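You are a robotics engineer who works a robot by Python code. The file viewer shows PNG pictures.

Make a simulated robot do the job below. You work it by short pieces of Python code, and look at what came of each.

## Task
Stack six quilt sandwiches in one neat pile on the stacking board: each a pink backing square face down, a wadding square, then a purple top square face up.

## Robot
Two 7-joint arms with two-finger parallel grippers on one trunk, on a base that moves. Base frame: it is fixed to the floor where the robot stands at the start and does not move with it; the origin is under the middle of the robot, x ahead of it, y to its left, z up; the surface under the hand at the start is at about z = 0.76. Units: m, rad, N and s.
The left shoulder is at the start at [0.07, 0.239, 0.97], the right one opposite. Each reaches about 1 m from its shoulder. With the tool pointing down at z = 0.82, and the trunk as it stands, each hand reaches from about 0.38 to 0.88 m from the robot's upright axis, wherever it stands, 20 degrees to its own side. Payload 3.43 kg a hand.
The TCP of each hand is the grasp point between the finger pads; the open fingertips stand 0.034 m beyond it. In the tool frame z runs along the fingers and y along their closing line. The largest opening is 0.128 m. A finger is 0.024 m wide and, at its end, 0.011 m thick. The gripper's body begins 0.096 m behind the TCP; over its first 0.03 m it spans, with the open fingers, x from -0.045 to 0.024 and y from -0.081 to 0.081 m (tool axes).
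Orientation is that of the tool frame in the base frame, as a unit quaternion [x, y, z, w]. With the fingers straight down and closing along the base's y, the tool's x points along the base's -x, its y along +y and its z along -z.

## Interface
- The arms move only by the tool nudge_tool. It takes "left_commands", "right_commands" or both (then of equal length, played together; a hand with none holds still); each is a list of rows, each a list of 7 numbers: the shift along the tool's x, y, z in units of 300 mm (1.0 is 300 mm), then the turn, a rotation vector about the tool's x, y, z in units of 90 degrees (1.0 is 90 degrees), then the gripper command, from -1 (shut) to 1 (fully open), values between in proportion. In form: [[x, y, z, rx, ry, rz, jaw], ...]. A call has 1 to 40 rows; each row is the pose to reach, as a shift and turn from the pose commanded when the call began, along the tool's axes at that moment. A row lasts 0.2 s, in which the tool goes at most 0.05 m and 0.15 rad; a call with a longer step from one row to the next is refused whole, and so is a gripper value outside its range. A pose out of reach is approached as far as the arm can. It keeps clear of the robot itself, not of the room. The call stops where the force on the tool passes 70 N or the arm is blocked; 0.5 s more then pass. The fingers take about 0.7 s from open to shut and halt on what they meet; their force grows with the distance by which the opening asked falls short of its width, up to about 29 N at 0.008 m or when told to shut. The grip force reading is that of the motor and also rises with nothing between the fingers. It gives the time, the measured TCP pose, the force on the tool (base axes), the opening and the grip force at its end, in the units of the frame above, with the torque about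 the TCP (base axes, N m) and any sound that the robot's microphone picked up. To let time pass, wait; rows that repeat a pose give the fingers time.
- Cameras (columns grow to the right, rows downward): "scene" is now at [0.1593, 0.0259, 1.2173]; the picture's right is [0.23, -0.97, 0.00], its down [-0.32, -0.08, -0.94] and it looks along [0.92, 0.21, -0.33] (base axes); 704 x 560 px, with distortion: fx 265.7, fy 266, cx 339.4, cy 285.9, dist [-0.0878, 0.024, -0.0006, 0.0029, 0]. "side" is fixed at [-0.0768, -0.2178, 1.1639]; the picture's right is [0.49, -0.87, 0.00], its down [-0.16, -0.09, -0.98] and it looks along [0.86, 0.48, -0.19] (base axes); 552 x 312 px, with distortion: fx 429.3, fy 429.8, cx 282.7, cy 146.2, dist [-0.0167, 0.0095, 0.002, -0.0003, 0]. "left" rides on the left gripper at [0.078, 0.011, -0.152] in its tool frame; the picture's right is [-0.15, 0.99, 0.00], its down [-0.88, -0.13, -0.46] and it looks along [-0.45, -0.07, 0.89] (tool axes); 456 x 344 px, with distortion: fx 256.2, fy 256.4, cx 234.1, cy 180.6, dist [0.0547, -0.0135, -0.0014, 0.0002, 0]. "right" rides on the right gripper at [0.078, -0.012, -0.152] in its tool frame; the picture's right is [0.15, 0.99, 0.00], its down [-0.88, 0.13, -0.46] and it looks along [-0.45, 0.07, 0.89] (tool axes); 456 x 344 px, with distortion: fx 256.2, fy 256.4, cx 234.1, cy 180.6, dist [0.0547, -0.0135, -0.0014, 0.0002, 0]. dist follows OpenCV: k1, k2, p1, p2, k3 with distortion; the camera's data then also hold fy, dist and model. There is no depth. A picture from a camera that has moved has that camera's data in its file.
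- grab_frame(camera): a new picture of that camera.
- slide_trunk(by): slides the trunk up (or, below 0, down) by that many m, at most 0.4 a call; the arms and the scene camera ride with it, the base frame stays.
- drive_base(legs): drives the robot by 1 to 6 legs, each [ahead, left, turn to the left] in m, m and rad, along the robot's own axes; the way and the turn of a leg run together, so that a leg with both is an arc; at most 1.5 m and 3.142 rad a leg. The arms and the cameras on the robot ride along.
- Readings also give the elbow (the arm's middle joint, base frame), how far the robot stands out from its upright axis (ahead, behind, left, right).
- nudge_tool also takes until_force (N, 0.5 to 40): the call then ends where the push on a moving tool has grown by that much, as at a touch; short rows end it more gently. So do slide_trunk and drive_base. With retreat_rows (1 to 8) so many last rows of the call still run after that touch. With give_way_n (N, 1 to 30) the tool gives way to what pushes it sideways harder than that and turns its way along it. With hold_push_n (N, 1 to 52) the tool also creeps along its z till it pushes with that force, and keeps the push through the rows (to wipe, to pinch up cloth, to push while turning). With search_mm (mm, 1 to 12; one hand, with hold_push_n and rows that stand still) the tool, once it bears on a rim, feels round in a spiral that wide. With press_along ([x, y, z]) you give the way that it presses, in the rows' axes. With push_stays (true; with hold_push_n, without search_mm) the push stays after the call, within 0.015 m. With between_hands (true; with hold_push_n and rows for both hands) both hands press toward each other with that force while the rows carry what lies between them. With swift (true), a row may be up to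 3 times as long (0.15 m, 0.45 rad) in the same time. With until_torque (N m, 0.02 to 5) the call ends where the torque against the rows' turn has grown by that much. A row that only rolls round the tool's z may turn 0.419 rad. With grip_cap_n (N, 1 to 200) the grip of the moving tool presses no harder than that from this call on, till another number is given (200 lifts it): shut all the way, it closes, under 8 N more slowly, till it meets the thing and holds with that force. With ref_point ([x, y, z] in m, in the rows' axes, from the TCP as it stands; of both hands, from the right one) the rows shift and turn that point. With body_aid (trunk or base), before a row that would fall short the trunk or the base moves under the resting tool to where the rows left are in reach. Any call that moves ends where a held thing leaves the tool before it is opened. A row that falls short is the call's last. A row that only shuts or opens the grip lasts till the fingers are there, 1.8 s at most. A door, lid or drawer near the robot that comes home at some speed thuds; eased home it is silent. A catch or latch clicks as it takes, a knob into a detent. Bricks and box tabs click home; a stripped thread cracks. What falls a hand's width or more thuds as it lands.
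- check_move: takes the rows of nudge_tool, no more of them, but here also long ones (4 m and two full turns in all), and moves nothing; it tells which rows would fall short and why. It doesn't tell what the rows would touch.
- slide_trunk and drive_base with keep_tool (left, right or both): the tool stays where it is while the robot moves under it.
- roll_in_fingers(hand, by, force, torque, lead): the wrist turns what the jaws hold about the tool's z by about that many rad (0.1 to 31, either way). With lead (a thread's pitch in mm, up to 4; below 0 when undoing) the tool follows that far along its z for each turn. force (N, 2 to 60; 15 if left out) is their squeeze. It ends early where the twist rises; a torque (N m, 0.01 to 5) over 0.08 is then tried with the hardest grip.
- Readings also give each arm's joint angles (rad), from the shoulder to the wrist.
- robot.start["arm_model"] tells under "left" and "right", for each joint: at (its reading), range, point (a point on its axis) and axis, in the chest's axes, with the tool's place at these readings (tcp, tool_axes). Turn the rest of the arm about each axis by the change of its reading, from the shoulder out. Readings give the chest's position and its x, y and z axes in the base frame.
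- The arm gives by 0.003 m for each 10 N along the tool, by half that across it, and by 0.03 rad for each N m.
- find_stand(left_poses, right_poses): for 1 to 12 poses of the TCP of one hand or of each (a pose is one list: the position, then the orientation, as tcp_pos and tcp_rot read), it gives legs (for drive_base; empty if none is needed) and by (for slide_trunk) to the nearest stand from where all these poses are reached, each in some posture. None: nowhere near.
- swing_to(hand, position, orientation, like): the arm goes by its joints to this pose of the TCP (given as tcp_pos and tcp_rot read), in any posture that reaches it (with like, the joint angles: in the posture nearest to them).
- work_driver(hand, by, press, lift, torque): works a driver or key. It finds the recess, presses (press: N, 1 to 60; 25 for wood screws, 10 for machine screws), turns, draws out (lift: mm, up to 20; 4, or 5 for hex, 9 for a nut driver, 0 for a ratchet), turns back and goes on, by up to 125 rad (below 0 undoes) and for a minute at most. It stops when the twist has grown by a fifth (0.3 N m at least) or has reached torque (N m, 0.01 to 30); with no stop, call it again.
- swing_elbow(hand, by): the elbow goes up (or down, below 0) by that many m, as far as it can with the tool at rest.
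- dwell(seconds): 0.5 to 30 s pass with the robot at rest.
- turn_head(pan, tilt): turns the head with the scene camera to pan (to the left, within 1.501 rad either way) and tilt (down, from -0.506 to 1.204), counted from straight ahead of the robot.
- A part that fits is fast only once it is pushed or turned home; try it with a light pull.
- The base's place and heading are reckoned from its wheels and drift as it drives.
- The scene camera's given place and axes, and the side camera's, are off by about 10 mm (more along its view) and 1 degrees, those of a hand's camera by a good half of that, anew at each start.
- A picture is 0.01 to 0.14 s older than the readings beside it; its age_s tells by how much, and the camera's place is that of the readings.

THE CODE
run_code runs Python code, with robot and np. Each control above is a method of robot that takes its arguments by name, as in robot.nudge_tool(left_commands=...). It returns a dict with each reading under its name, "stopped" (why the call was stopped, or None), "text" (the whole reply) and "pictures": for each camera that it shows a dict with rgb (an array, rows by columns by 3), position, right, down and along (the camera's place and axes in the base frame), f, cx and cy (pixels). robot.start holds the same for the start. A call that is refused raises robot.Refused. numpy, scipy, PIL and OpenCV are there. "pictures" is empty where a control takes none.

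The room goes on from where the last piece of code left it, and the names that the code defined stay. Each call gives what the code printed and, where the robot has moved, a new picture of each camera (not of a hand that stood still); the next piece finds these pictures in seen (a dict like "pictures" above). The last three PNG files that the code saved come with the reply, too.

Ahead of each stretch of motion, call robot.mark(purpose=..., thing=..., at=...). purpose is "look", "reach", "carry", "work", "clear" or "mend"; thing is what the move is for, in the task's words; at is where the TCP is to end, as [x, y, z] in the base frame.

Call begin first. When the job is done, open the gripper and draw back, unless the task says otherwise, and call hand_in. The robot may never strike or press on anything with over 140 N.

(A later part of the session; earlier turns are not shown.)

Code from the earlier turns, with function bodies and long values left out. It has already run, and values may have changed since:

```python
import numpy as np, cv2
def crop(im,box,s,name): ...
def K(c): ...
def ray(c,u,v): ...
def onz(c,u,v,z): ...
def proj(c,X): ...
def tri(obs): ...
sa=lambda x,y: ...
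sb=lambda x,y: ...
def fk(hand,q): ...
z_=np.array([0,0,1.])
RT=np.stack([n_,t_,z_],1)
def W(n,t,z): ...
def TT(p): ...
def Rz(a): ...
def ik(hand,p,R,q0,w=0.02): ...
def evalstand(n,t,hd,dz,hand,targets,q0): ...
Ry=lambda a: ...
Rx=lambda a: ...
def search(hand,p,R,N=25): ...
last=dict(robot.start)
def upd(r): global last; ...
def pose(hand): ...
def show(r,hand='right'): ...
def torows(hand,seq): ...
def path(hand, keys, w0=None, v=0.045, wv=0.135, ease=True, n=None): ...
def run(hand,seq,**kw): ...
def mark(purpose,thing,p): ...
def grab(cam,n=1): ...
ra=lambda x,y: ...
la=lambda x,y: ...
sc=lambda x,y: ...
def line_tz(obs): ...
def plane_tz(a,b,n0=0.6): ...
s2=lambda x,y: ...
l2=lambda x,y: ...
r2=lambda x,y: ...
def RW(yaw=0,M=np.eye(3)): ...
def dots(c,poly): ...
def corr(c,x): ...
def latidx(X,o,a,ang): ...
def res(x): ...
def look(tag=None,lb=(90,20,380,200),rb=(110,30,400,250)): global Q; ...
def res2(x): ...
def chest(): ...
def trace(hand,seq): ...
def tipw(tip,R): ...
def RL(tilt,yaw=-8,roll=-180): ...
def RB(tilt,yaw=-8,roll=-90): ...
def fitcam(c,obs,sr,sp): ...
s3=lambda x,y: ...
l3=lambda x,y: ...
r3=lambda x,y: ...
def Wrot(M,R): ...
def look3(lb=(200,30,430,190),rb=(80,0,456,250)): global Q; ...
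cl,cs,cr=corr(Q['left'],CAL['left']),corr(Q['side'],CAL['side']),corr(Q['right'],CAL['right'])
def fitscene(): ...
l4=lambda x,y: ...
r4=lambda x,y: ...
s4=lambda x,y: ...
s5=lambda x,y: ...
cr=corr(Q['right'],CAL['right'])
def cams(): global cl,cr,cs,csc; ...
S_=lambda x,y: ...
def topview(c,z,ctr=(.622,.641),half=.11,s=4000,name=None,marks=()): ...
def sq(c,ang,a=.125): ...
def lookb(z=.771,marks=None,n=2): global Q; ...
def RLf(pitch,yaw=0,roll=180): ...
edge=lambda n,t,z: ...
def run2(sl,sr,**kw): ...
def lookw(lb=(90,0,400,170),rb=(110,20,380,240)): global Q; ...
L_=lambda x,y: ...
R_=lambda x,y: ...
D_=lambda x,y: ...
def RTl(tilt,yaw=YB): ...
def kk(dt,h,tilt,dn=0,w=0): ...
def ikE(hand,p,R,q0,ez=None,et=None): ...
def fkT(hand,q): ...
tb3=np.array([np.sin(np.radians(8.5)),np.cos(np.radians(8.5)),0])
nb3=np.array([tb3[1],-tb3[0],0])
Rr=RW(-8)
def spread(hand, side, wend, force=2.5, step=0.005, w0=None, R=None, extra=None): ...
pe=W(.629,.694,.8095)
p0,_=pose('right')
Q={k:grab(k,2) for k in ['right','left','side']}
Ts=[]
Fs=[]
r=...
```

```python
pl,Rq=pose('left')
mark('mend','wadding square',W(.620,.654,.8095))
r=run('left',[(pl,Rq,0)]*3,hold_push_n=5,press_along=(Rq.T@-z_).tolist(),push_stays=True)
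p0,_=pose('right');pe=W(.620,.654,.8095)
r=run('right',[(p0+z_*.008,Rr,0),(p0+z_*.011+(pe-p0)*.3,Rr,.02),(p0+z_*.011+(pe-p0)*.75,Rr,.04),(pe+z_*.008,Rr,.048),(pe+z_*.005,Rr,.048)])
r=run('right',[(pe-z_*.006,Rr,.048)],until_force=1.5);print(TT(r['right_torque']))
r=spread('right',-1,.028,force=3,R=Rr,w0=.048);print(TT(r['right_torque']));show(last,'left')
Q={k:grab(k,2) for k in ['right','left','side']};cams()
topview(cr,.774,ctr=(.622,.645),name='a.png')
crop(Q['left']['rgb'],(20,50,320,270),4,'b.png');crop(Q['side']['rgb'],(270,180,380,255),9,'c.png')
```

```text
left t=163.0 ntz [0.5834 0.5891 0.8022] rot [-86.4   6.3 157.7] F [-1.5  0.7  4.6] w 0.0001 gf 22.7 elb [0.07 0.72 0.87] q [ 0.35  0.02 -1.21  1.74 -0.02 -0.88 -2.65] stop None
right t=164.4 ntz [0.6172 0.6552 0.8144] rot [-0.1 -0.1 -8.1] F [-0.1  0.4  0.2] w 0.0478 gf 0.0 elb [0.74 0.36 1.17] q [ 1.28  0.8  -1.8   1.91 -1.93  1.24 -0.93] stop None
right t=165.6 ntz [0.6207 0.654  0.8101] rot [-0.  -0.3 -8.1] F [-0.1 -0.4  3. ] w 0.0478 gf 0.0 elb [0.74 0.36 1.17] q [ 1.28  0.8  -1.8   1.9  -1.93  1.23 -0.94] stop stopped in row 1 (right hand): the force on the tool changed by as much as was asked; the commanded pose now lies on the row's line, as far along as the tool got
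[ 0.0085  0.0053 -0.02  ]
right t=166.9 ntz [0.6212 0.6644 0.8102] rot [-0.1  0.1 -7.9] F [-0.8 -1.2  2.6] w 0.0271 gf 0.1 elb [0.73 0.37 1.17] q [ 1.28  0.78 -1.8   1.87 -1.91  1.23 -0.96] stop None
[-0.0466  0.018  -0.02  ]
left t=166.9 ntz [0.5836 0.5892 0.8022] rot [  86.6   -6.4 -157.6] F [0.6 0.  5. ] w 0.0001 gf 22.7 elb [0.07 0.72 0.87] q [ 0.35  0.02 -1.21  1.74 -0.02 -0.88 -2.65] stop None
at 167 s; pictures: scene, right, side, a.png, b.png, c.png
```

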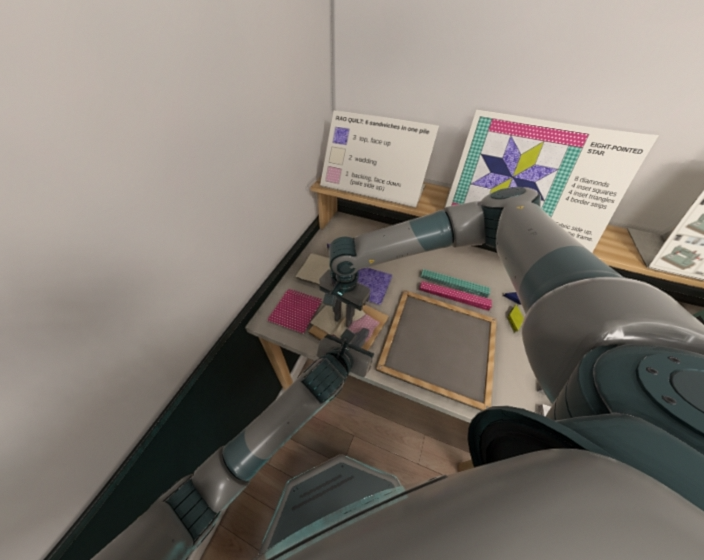

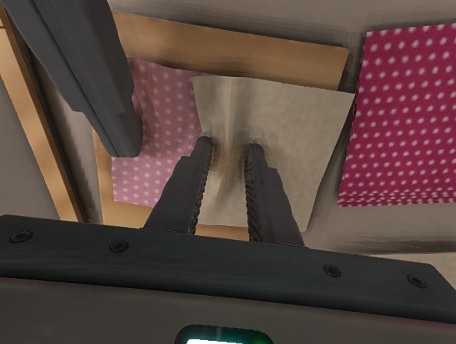

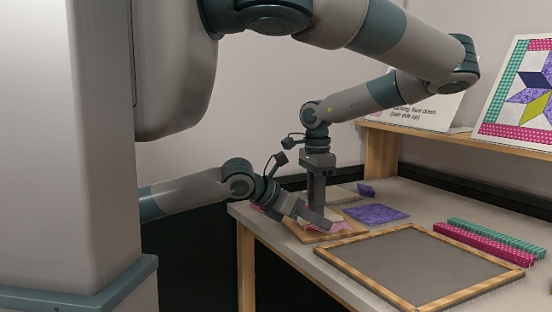

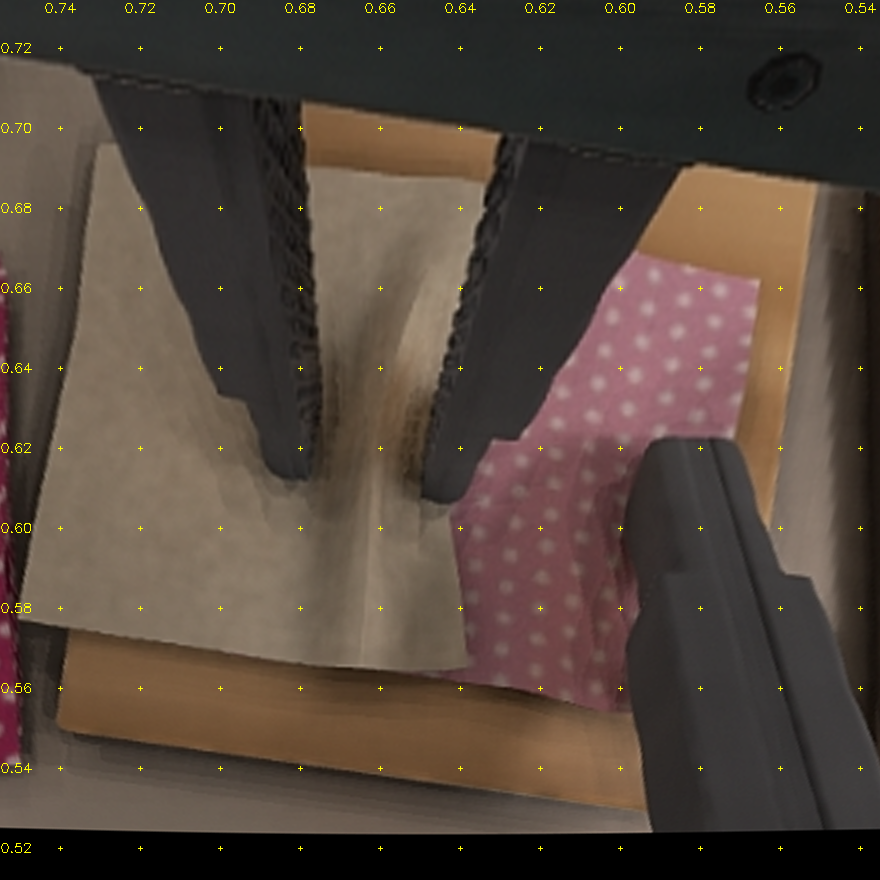

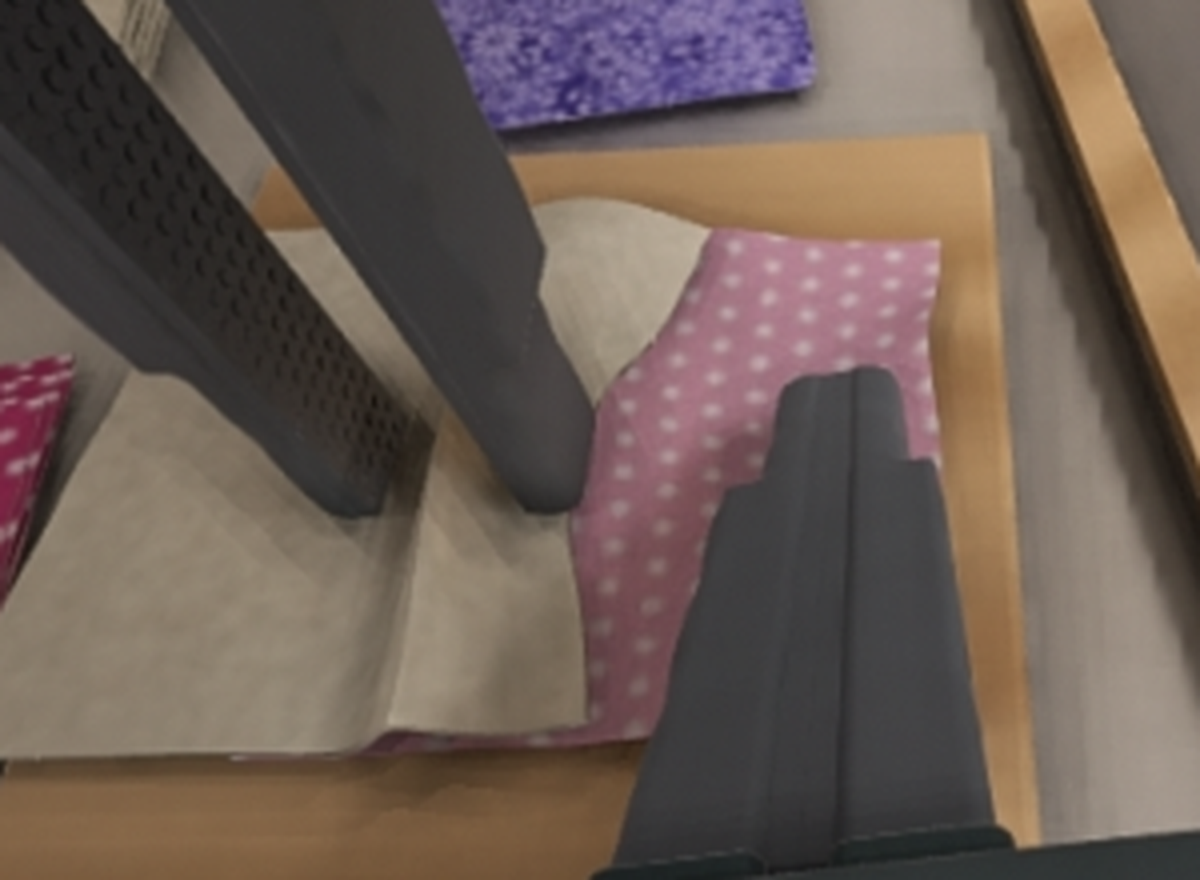

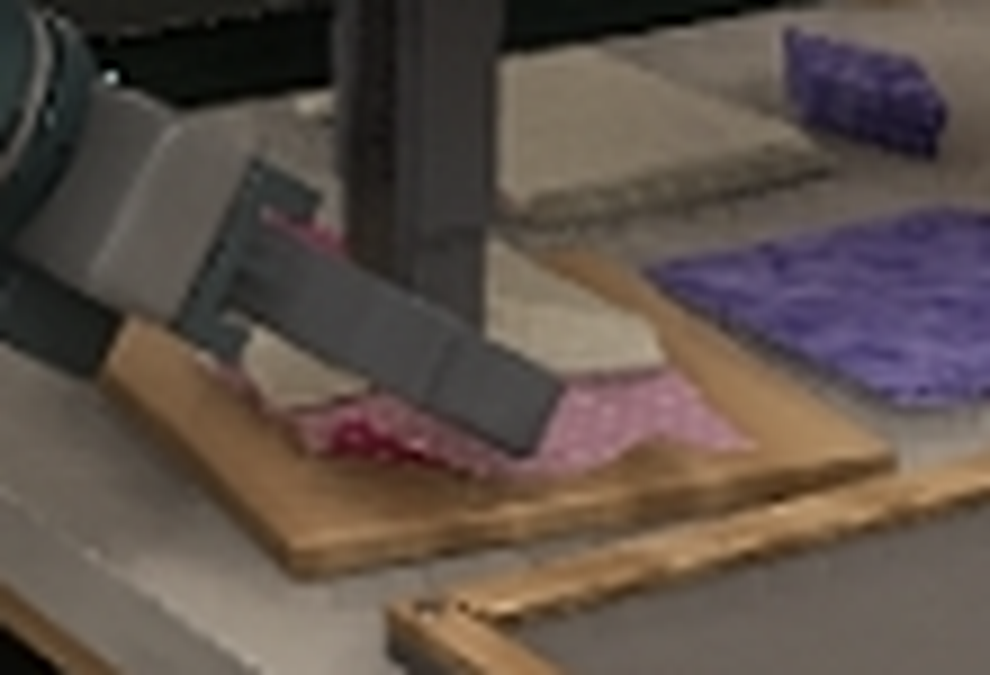

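```python
p0,_=pose('right');y=Rr[:,1]
seq=[(p0+y*s,Rr,w) for s,w in [(.003,.027),(.0055,.022),(.008,.017),(.0105,.012),(.0115,.007),(.012,0)]]
r=run('right',seq,hold_push_n=3)
Q={k:grab(k,2) for k in ['right','left','side']};cams()
topview(cr,.774,ctr=(.622,.645),name='a.png')
crop(Q['left']['rgb'],(20,50,320,270),4,'b.png');crop(Q['side']['rgb'],(270,180,380,255),9,'c.png')
```

```text
right t=168.4 ntz [0.6235 0.6746 0.8097] rot [ 0.   0.3 -7.9] F [-0.8 -1.9  3.8] w 0.004 gf 29.2 elb [0.73 0.38 1.17] q [ 1.28  0.76 -1.79  1.84 -1.9   1.23 -0.97] stop None
at 168 s; pictures: scene, right, side, a.png, b.png, c.png
```

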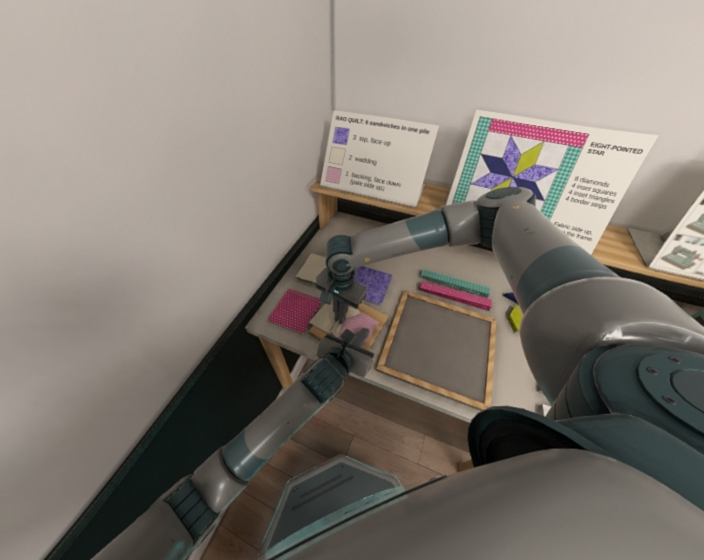

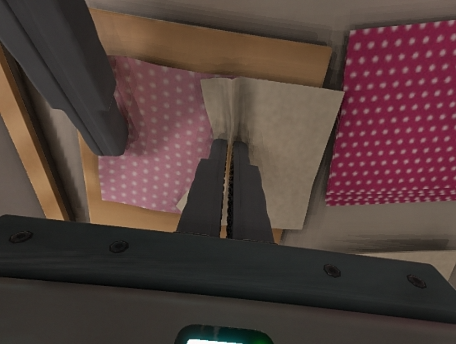

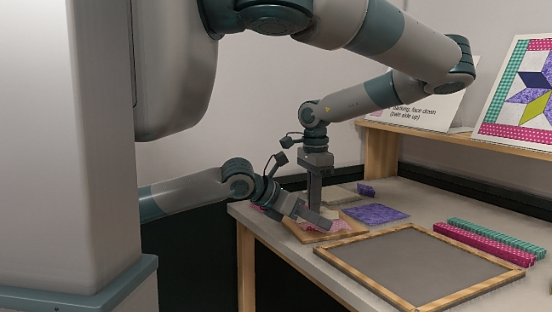

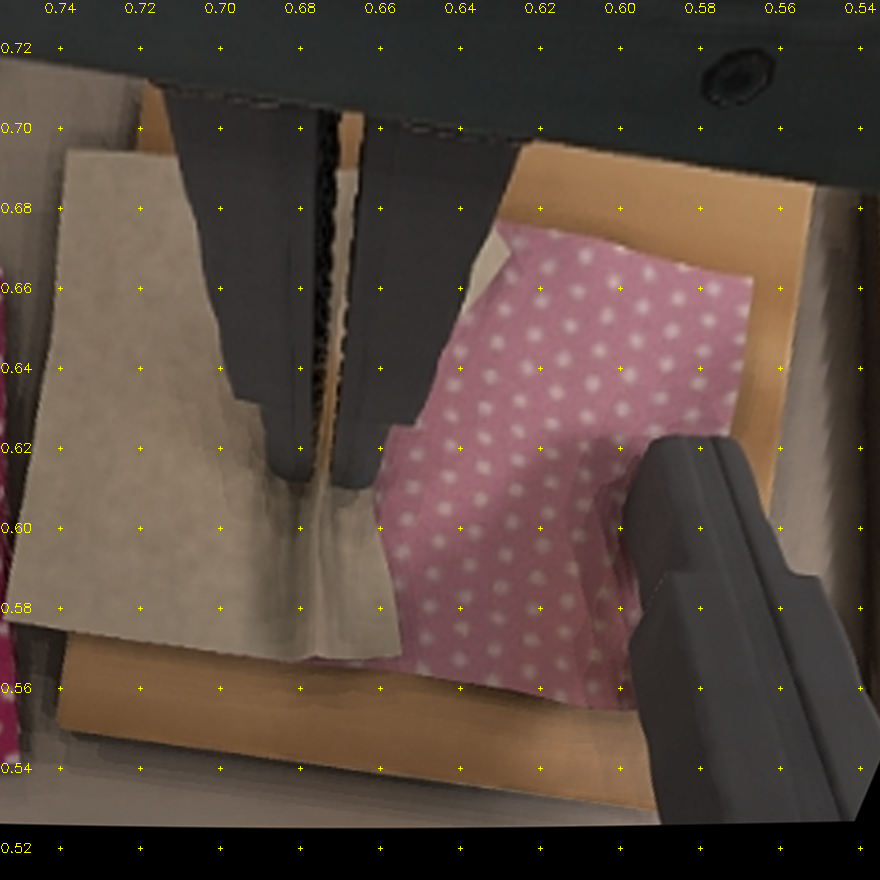

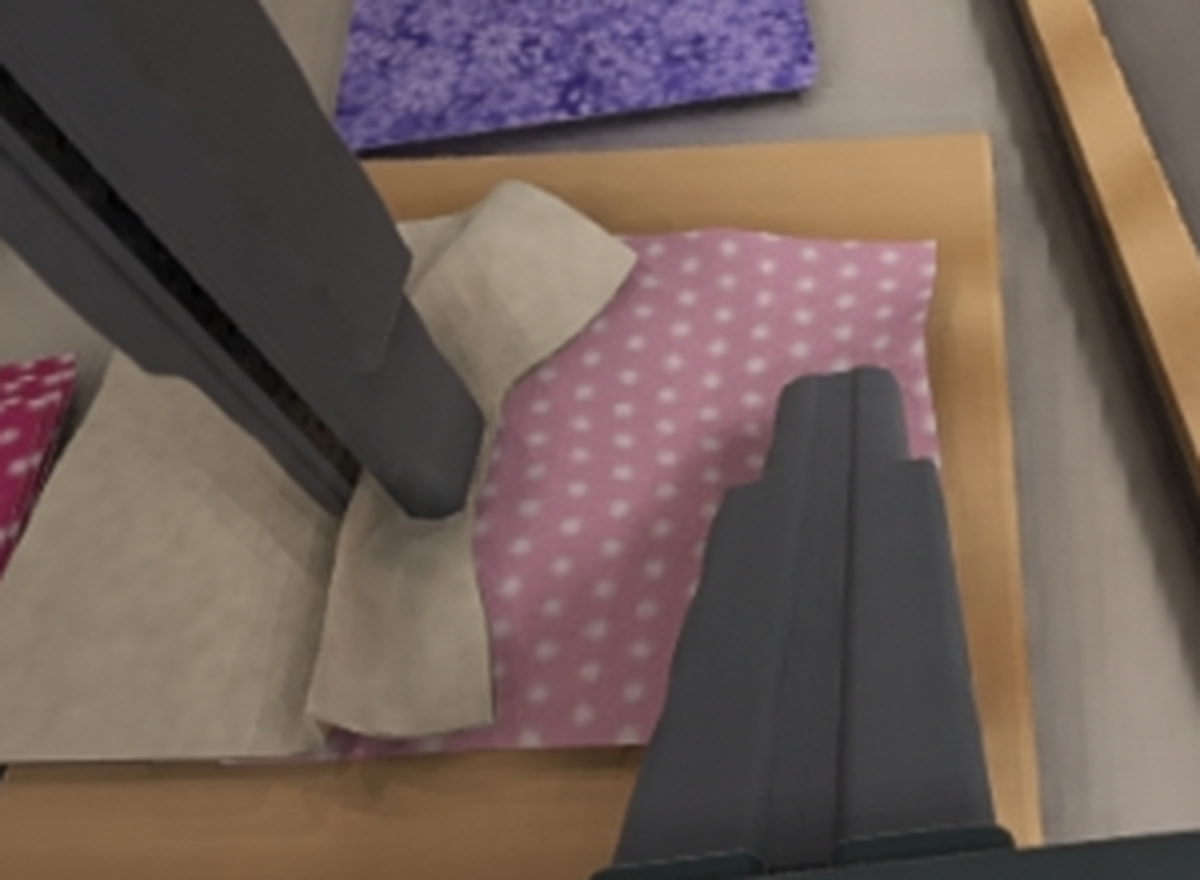

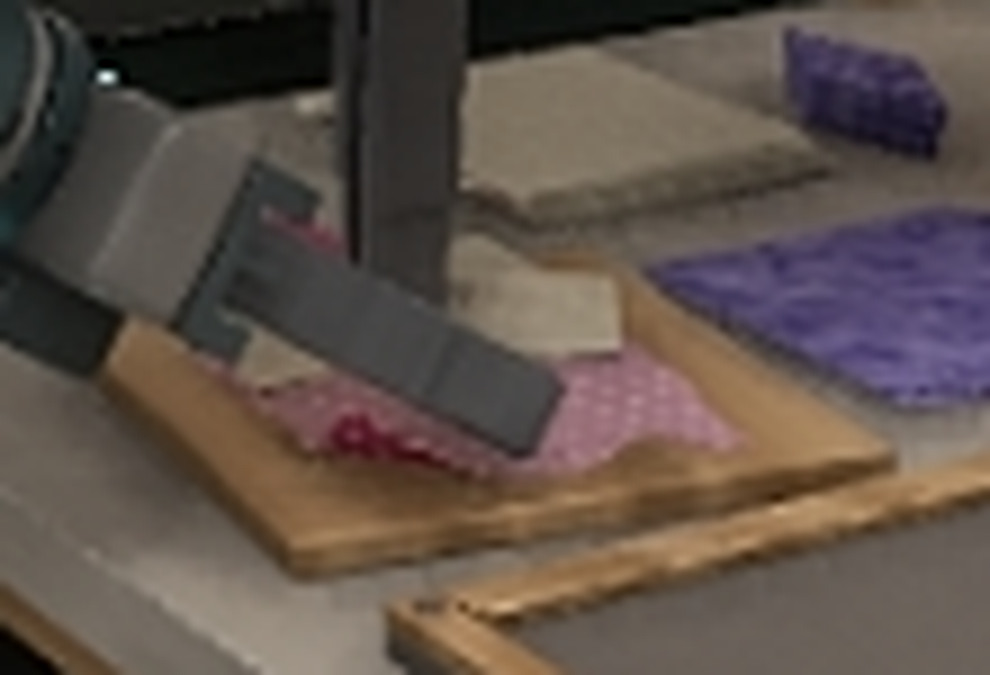

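```python
p0,_=pose('right');T0=TT(p0)
def arc(dt,h,dn=0): return W(*(T0+tb3*dt+nb3*dn+[0,0,h]))
mark('carry','wadding square',arc(-.029,.045))
sr=path('right',[(arc(-.002,.025),Rr,0),(arc(-.013,.048),Rr,0),(arc(-.029,.045),Rr,0)],w0=0,v=.015)
pl,Rq=pose('left')
sl=path('left',[(pl+z_*.02-RT[:,0]*.01,Rq,0),(W(.47,.61,.85),RLf(25,-4,176),0)],w0=0,v=.025)
print(len(sl),len(sr));trace('left',sl)
r=run2(sl,sr)
Q={k:grab(k,2) for k in ['right','left','side']};cams()
topview(cr,.773,ctr=(.622,.645),name='a.png')
crop(Q['left']['rgb'],(60,0,360,200),4,'b.png');crop(Q['side']['rgb'],(270,170,380,255),9,'c.png')
```

```text
7 6
0 0.0 [ 0.35  0.03 -1.21  1.78 -0.01 -0.91 -2.65] elb [0.07 0.73 0.87] wr [0.38 0.6  0.94]
3 0.0 [ 0.3   0.13 -1.2   1.96 -0.05 -0.92 -2.64] elb [0.02 0.74 0.87] wr [0.32 0.61 0.96]
6 0.0 [ 0.21  0.28 -1.19  2.11 -0.1  -0.85 -2.63] elb [-0.05  0.75  0.86] wr [0.26 0.62 0.95]
left t=170.4 ntz [0.4715 0.6098 0.8484] rot [-96.1   6.7 152. ] F [ 0.2  0.  -0.6] w 0.0001 gf 22.4 elb [-0.04  0.77  0.87] q [ 0.26  0.29 -1.24  2.11 -0.14 -0.87 -2.55] stop None
right t=170.4 ntz [0.6191 0.6477 0.8546] rot [ 0.2 -0.2 -8.2] F [-0.2  0.3  0.1] w 0.004 gf 28.8 elb [0.74 0.35 1.2 ] q [ 1.33  0.84 -1.77  1.98 -1.88  1.3  -0.92] stop None
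at 170 s; pictures: scene, right, left, side, a.png, b.png, c.png
```

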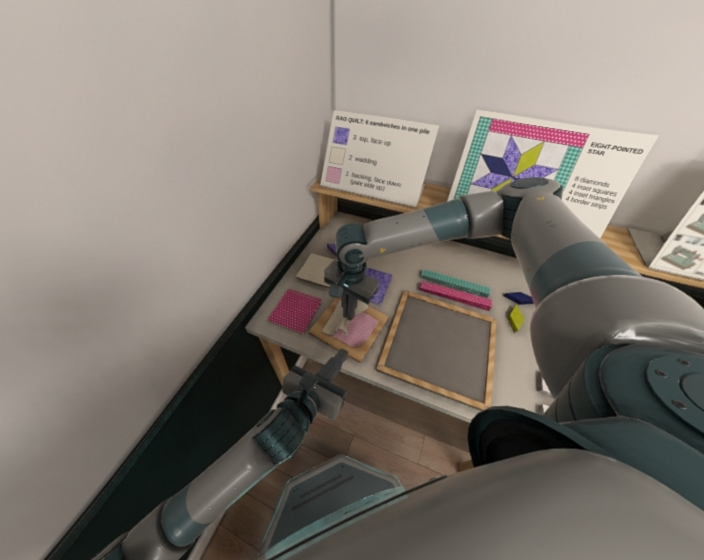

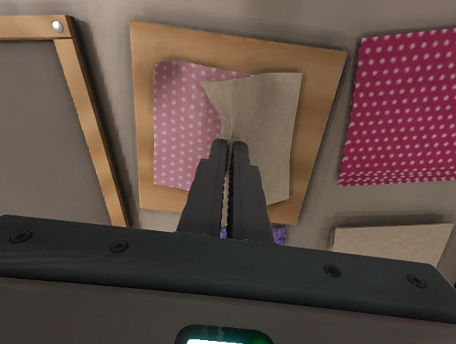

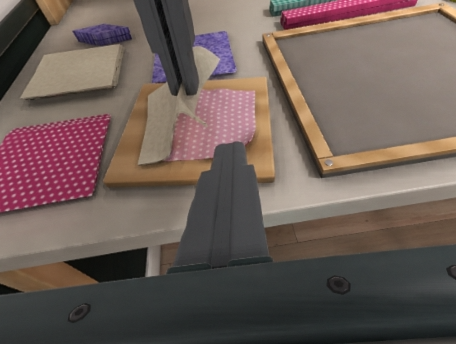

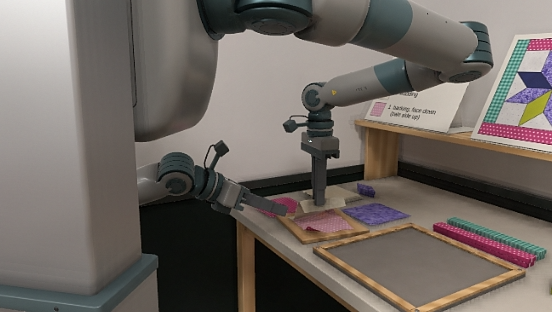

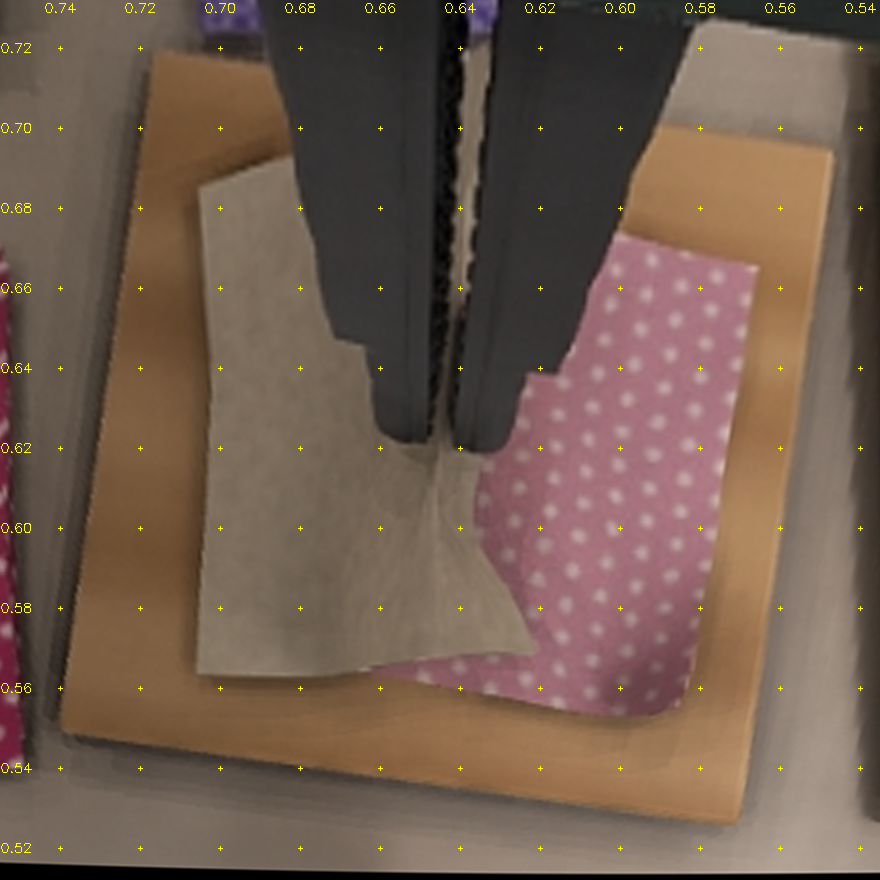

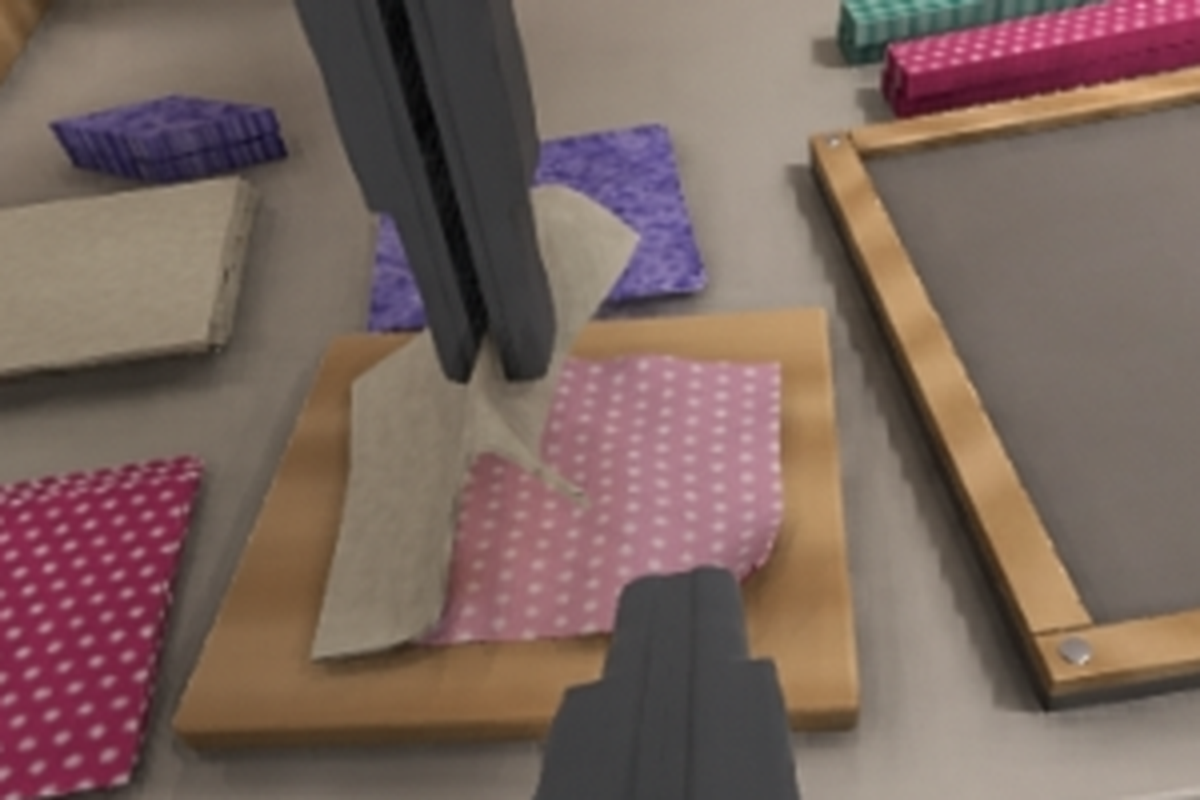

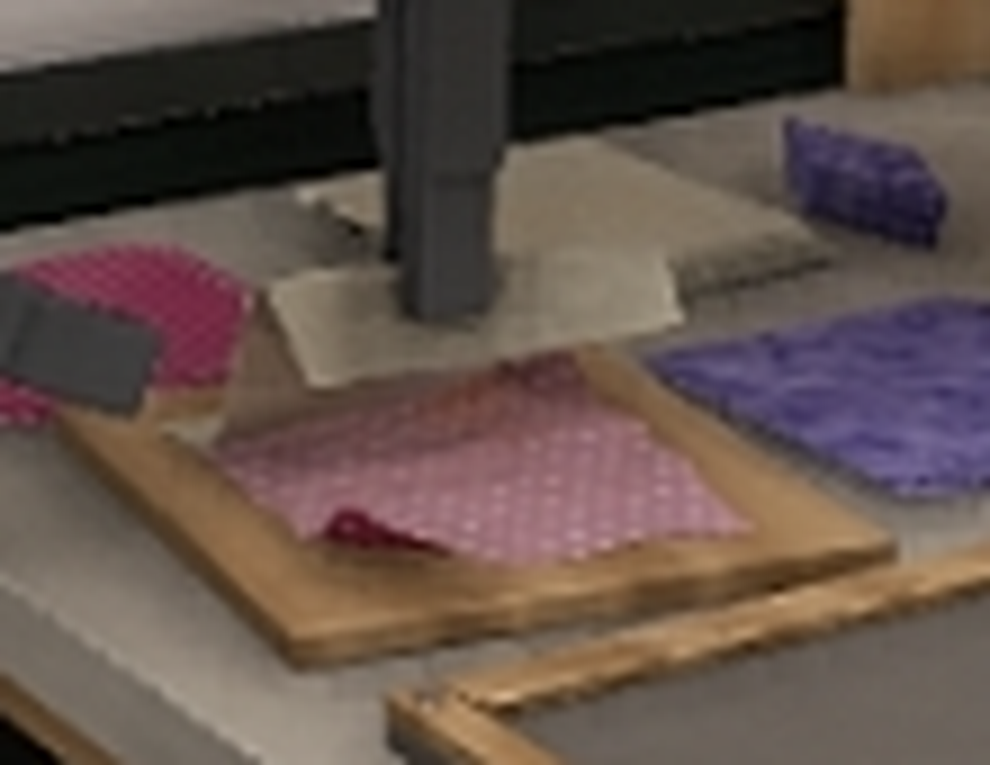

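```python
def unt(n,t,z=.773,c=None):
    return proj(c or cr,W(n,t,z))[0]
for (n,t),(u,v) in [((.5637,.7057),(60+313/4,658/4)),((.685,.7052),(60+352/4,386/4)),((.6655,.5655),(60+780/4,364/4)),((.5695,.6205),(60+588/4,497/4))]:
    a=unt(n,t);X,e=tri([(cr,a[0],a[1]),(cl,u-.375,v-.375)]);print(TT(X).round(4),e)
```

```text
[0.5627 0.7067 0.7782] [0.0023, 0.0023]
[0.6816 0.7059 0.7781] [0.002, 0.002]
[0.6632 0.5677 0.7769] [0.0008, 0.0008]
[0.5643 0.6281 0.8175] [0.0023, 0.0023]
at 170 s; pictures: none, as the robot has not moved
```

```python
T0=np.array([.614,.6215,.8097]);Rr=RW(-8.5)
mark('carry','wadding square',arc(0,0))
seq=path('right',[(arc(.016,.045),RW(-11),0),(arc(.007,.030),RW(-10),0),(arc(.002,.015),Rr,0),(arc(0,.005),Rr,0)],w0=0,v=.013)
r=run('right',seq)
Q={k:grab(k,2) for k in ['right','left','side']};cams()
topview(cr,.774,ctr=(.622,.645),name='a.png')
crop(Q['left']['rgb'],(60,0,360,200),4,'b.png');crop(Q['side']['rgb'],(270,170,380,255),9,'c.png')
```

```text
right t=172.1 ntz [0.6143 0.6216 0.8144] rot [-0.1 -0.  -8.5] F [-0.2  0.2  0.1] w 0.004 gf 29.0 elb [0.74 0.33 1.17] q [ 1.26  0.87 -1.79  1.99 -1.97  1.25 -0.91] stop None
at 172 s; pictures: scene, right, side, a.png, b.png, c.png
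```

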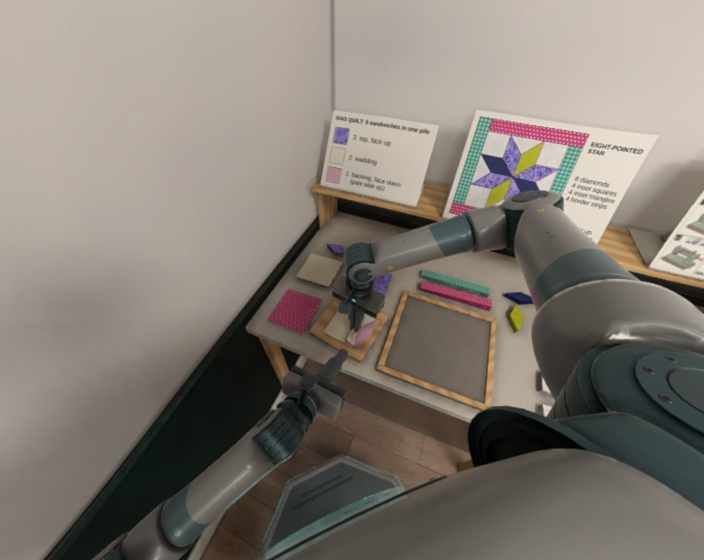

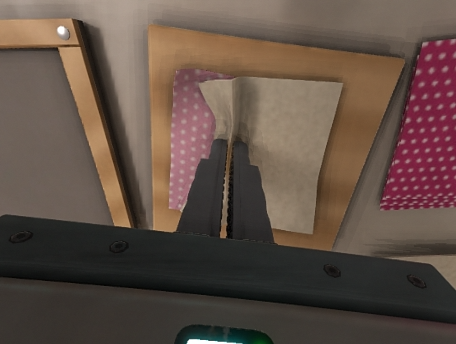

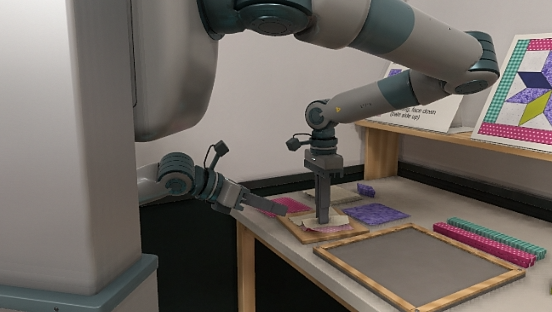

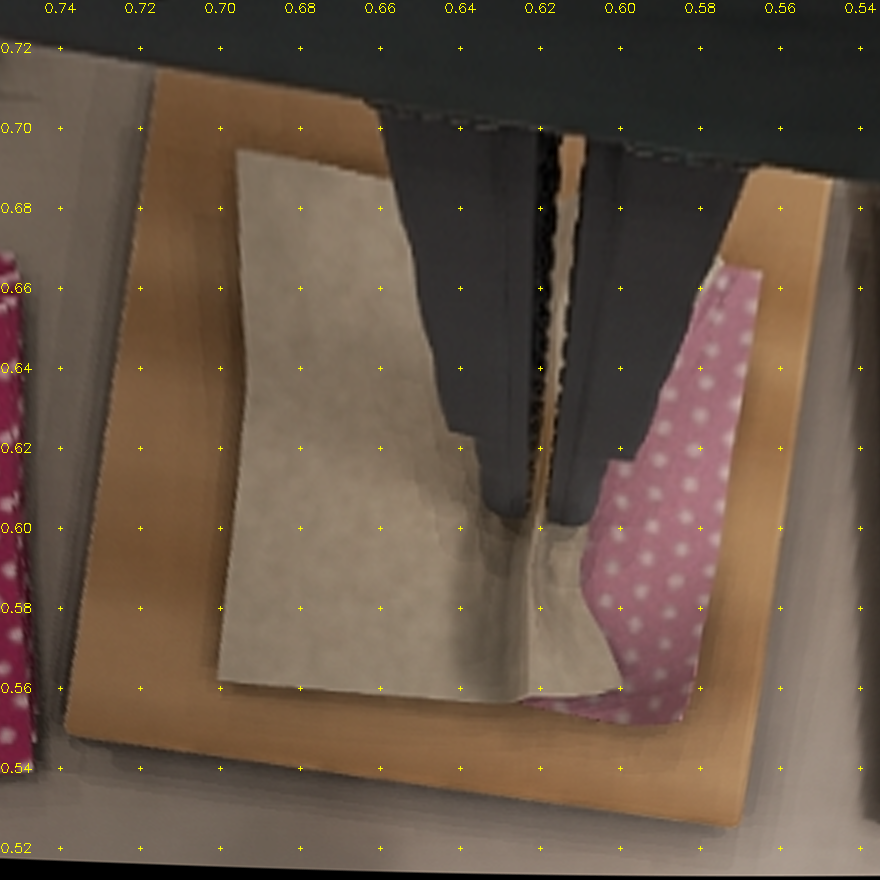

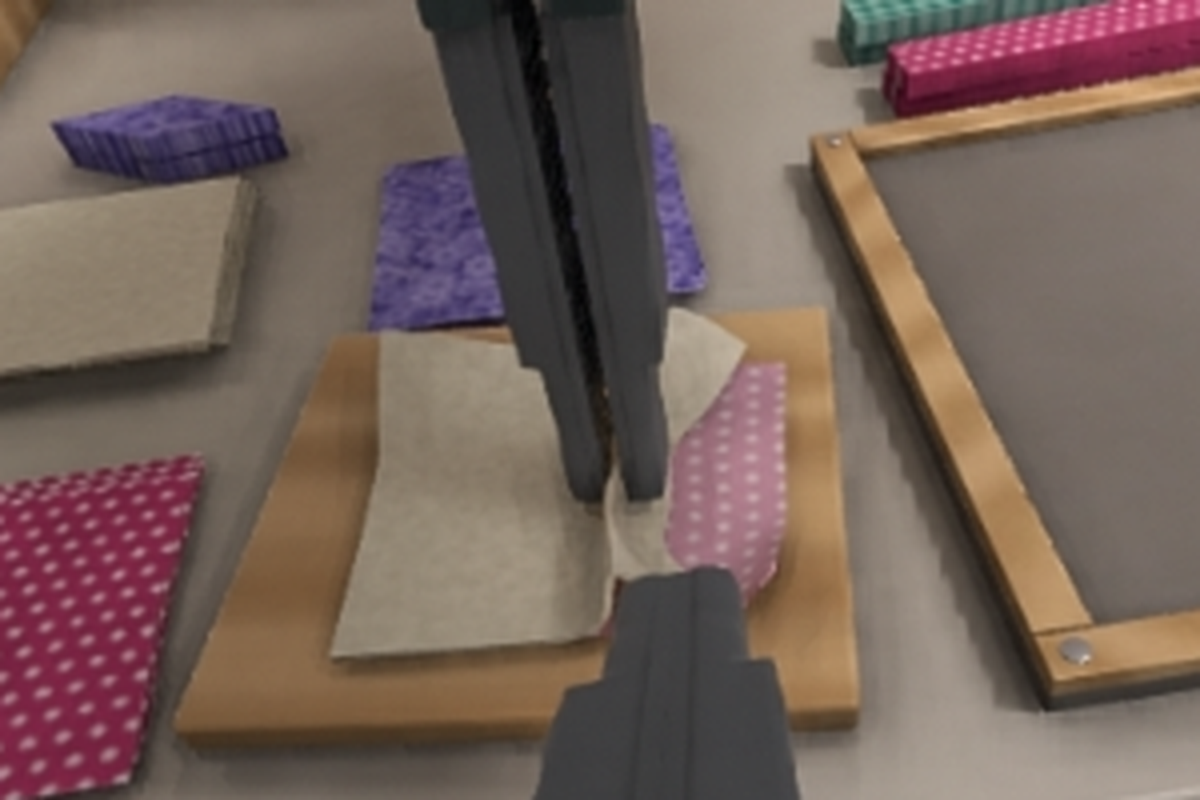

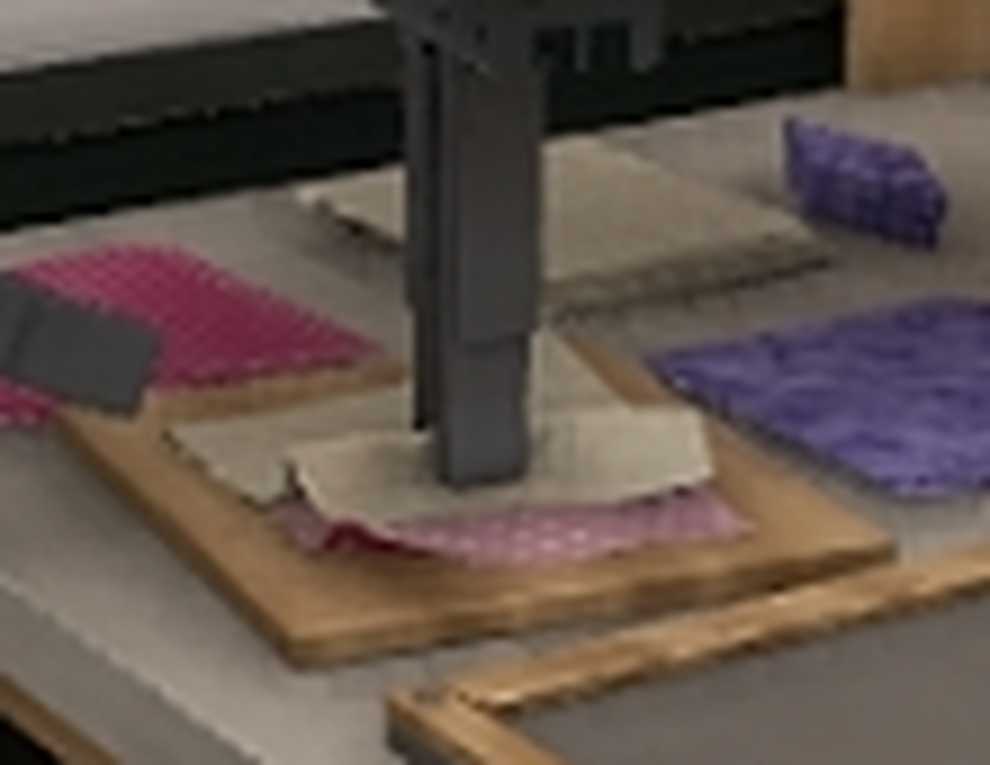

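```python
mark('clear','wadding square',arc(-.02,0))
r=run('right',[(arc(0,-.005),Rr,0)],until_force=1.5)
r=spread('right',-1,.046,force=3,R=Rr)
Q={k:grab(k,2) for k in ['right','left','side']};cams()
topview(cr,.775,ctr=(.622,.645),name='a.png')
crop(Q['left']['rgb'],(60,0,360,200),4,'b.png');crop(Q['side']['rgb'],(270,170,380,255),9,'c.png')
```

```text
right t=173.2 ntz [0.6135 0.6207 0.8098] rot [-0.2 -0.1 -8.5] F [-0.9  0.3  2.6] w 0.004 gf 29.1 elb [0.74 0.33 1.17] q [ 1.25  0.86 -1.79  1.98 -1.97  1.24 -0.91] stop stopped in row 1 (right hand): the force on the tool changed by as much as was asked; the commanded pose now lies on the row's line, as far along as the tool got
right t=175.5 ntz [0.609  0.6009 0.8104] rot [ 0.3  0.2 -8.4] F [0.3 0.6 3.2] w 0.0452 gf 0.1 elb [0.74 0.31 1.17] q [ 1.23  0.91 -1.8   2.03 -2.    1.23 -0.9 ] stop None
at 175 s; pictures: scene, right, side, a.png, b.png, c.png
```

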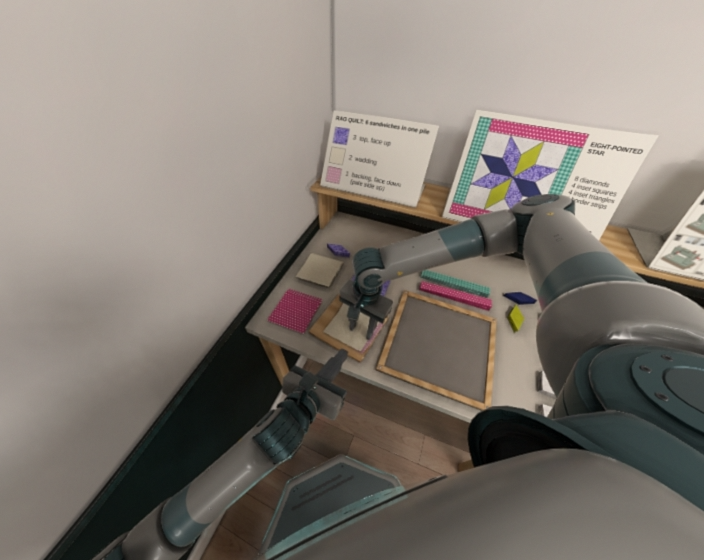

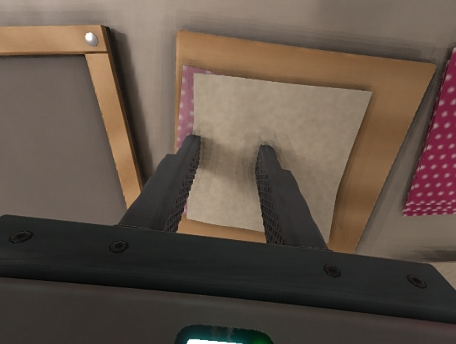

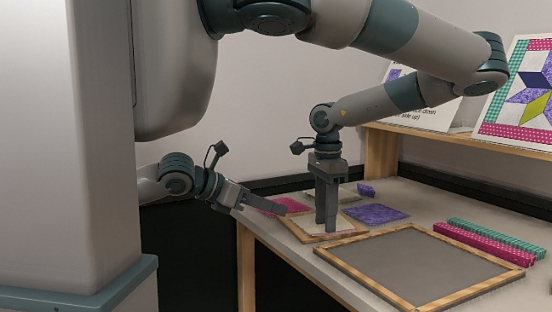

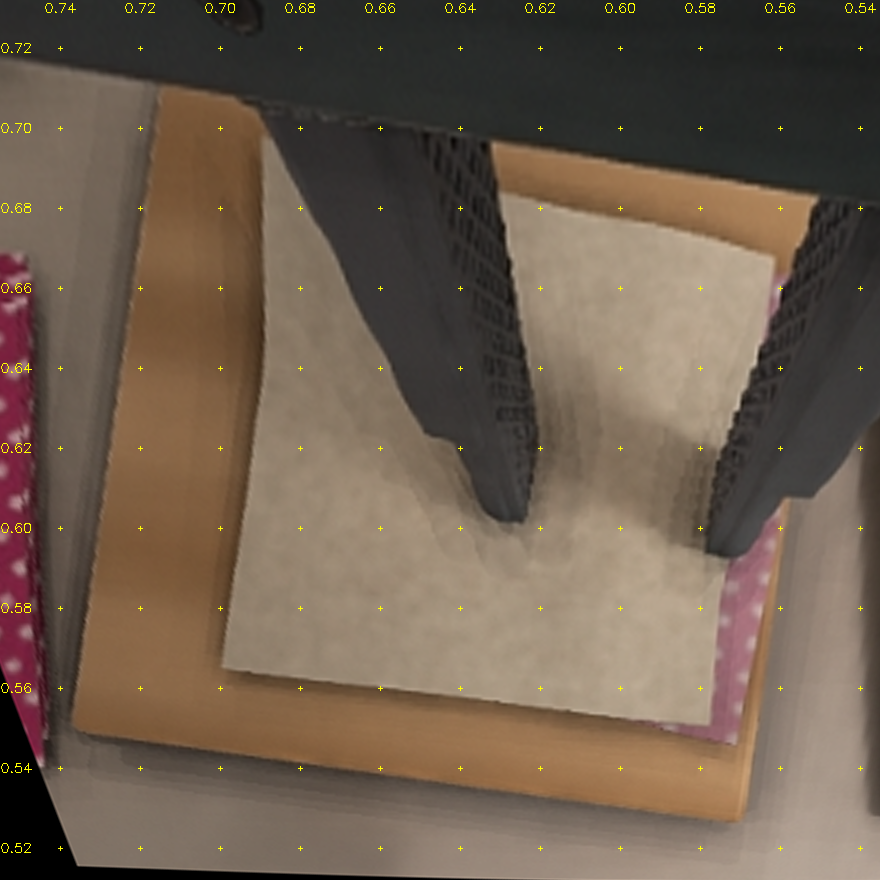

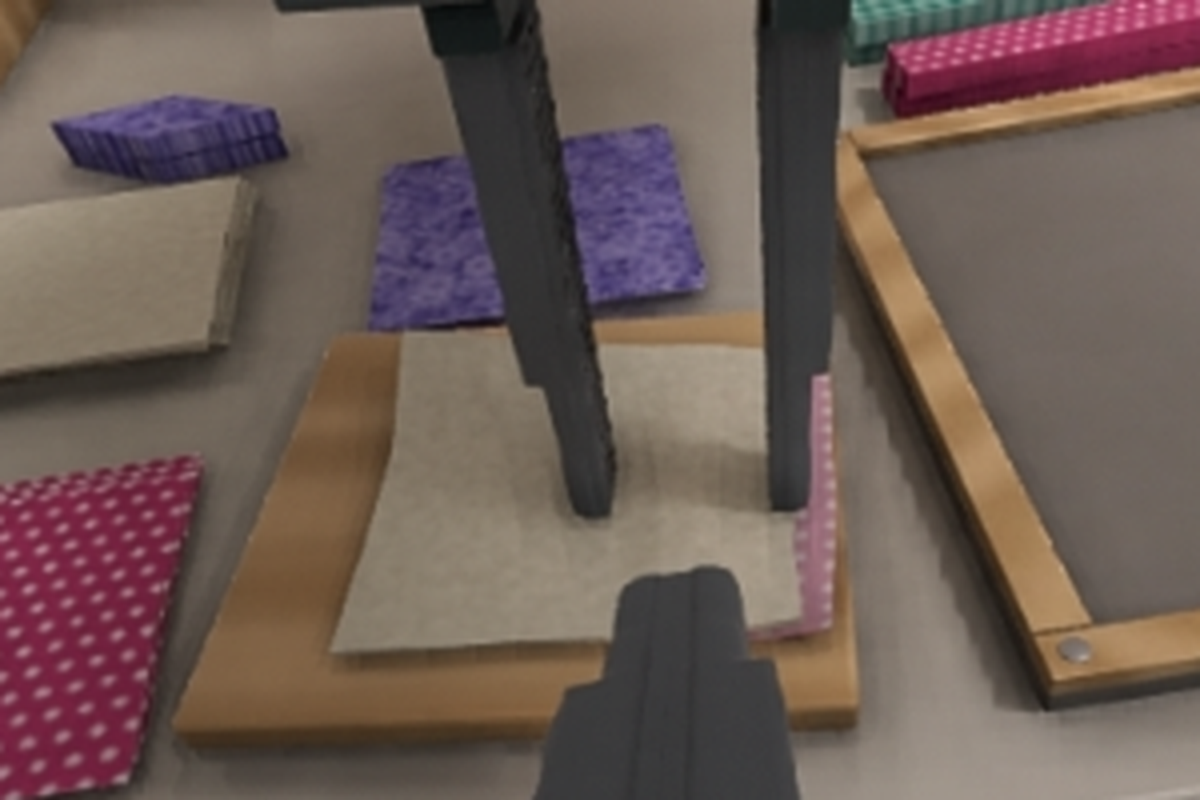

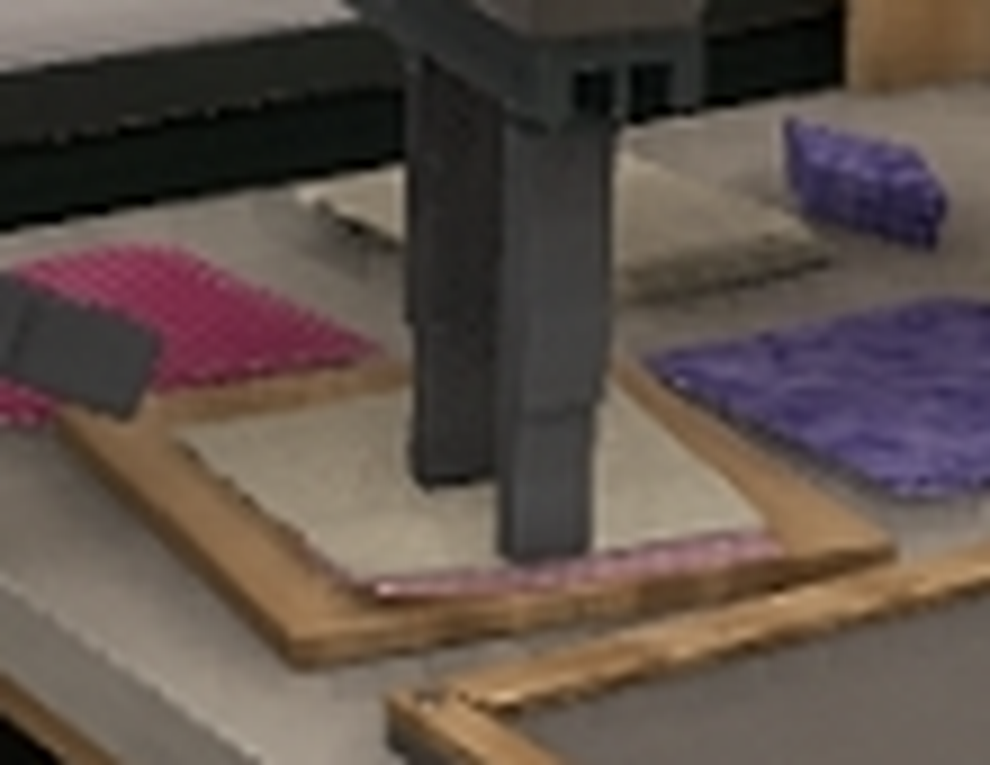

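```python
p0,_=pose('right');T0=TT(p0)
mark('carry','wadding square',arc(.016,0,.003))
r=run('right',[(arc(.016*s,0,.003*s),Rr,.046) for s in [.1,.35,.65,.9,1]],hold_push_n=2.5)
mark('reach','purple top square',W(.66,.62,.90))
r=run('right',path('right',[(arc(.016,.03,.003),Rr,.046),(W(.66,.62,.90),RW(-6),.04)],w0=.046,v=.035))
Q={k:grab(k,2) for k in ['right','left','side']};cams()
topview(cr,.775,ctr=(.66,.645),half=.125,name='a.png')
crop(Q['left']['rgb'],(90,60,290,190),6,'b.png');crop(Q['side']['rgb'],(280,190,390,255),10,'c.png')
```

```text
right t=177.0 ntz [0.6156 0.6141 0.8105] rot [-0.1 -0.1 -8.3] F [-0.2 -0.7  1.4] w 0.0452 gf 0.0 elb [0.74 0.33 1.17] q [ 1.24  0.88 -1.79  2.   -1.98  1.24 -0.91] stop None
right t=178.5 ntz [0.659  0.6211 0.8984] rot [ 0.1  0.1 -6.3] F [-0.4  1.   0.9] w 0.0403 gf 0.2 elb [0.75 0.3  1.22] q [ 1.38  0.96 -1.71  2.   -1.8   1.35 -1.09] stop None
at 178 s; pictures: scene, right, side, a.png, b.png, c.png
```

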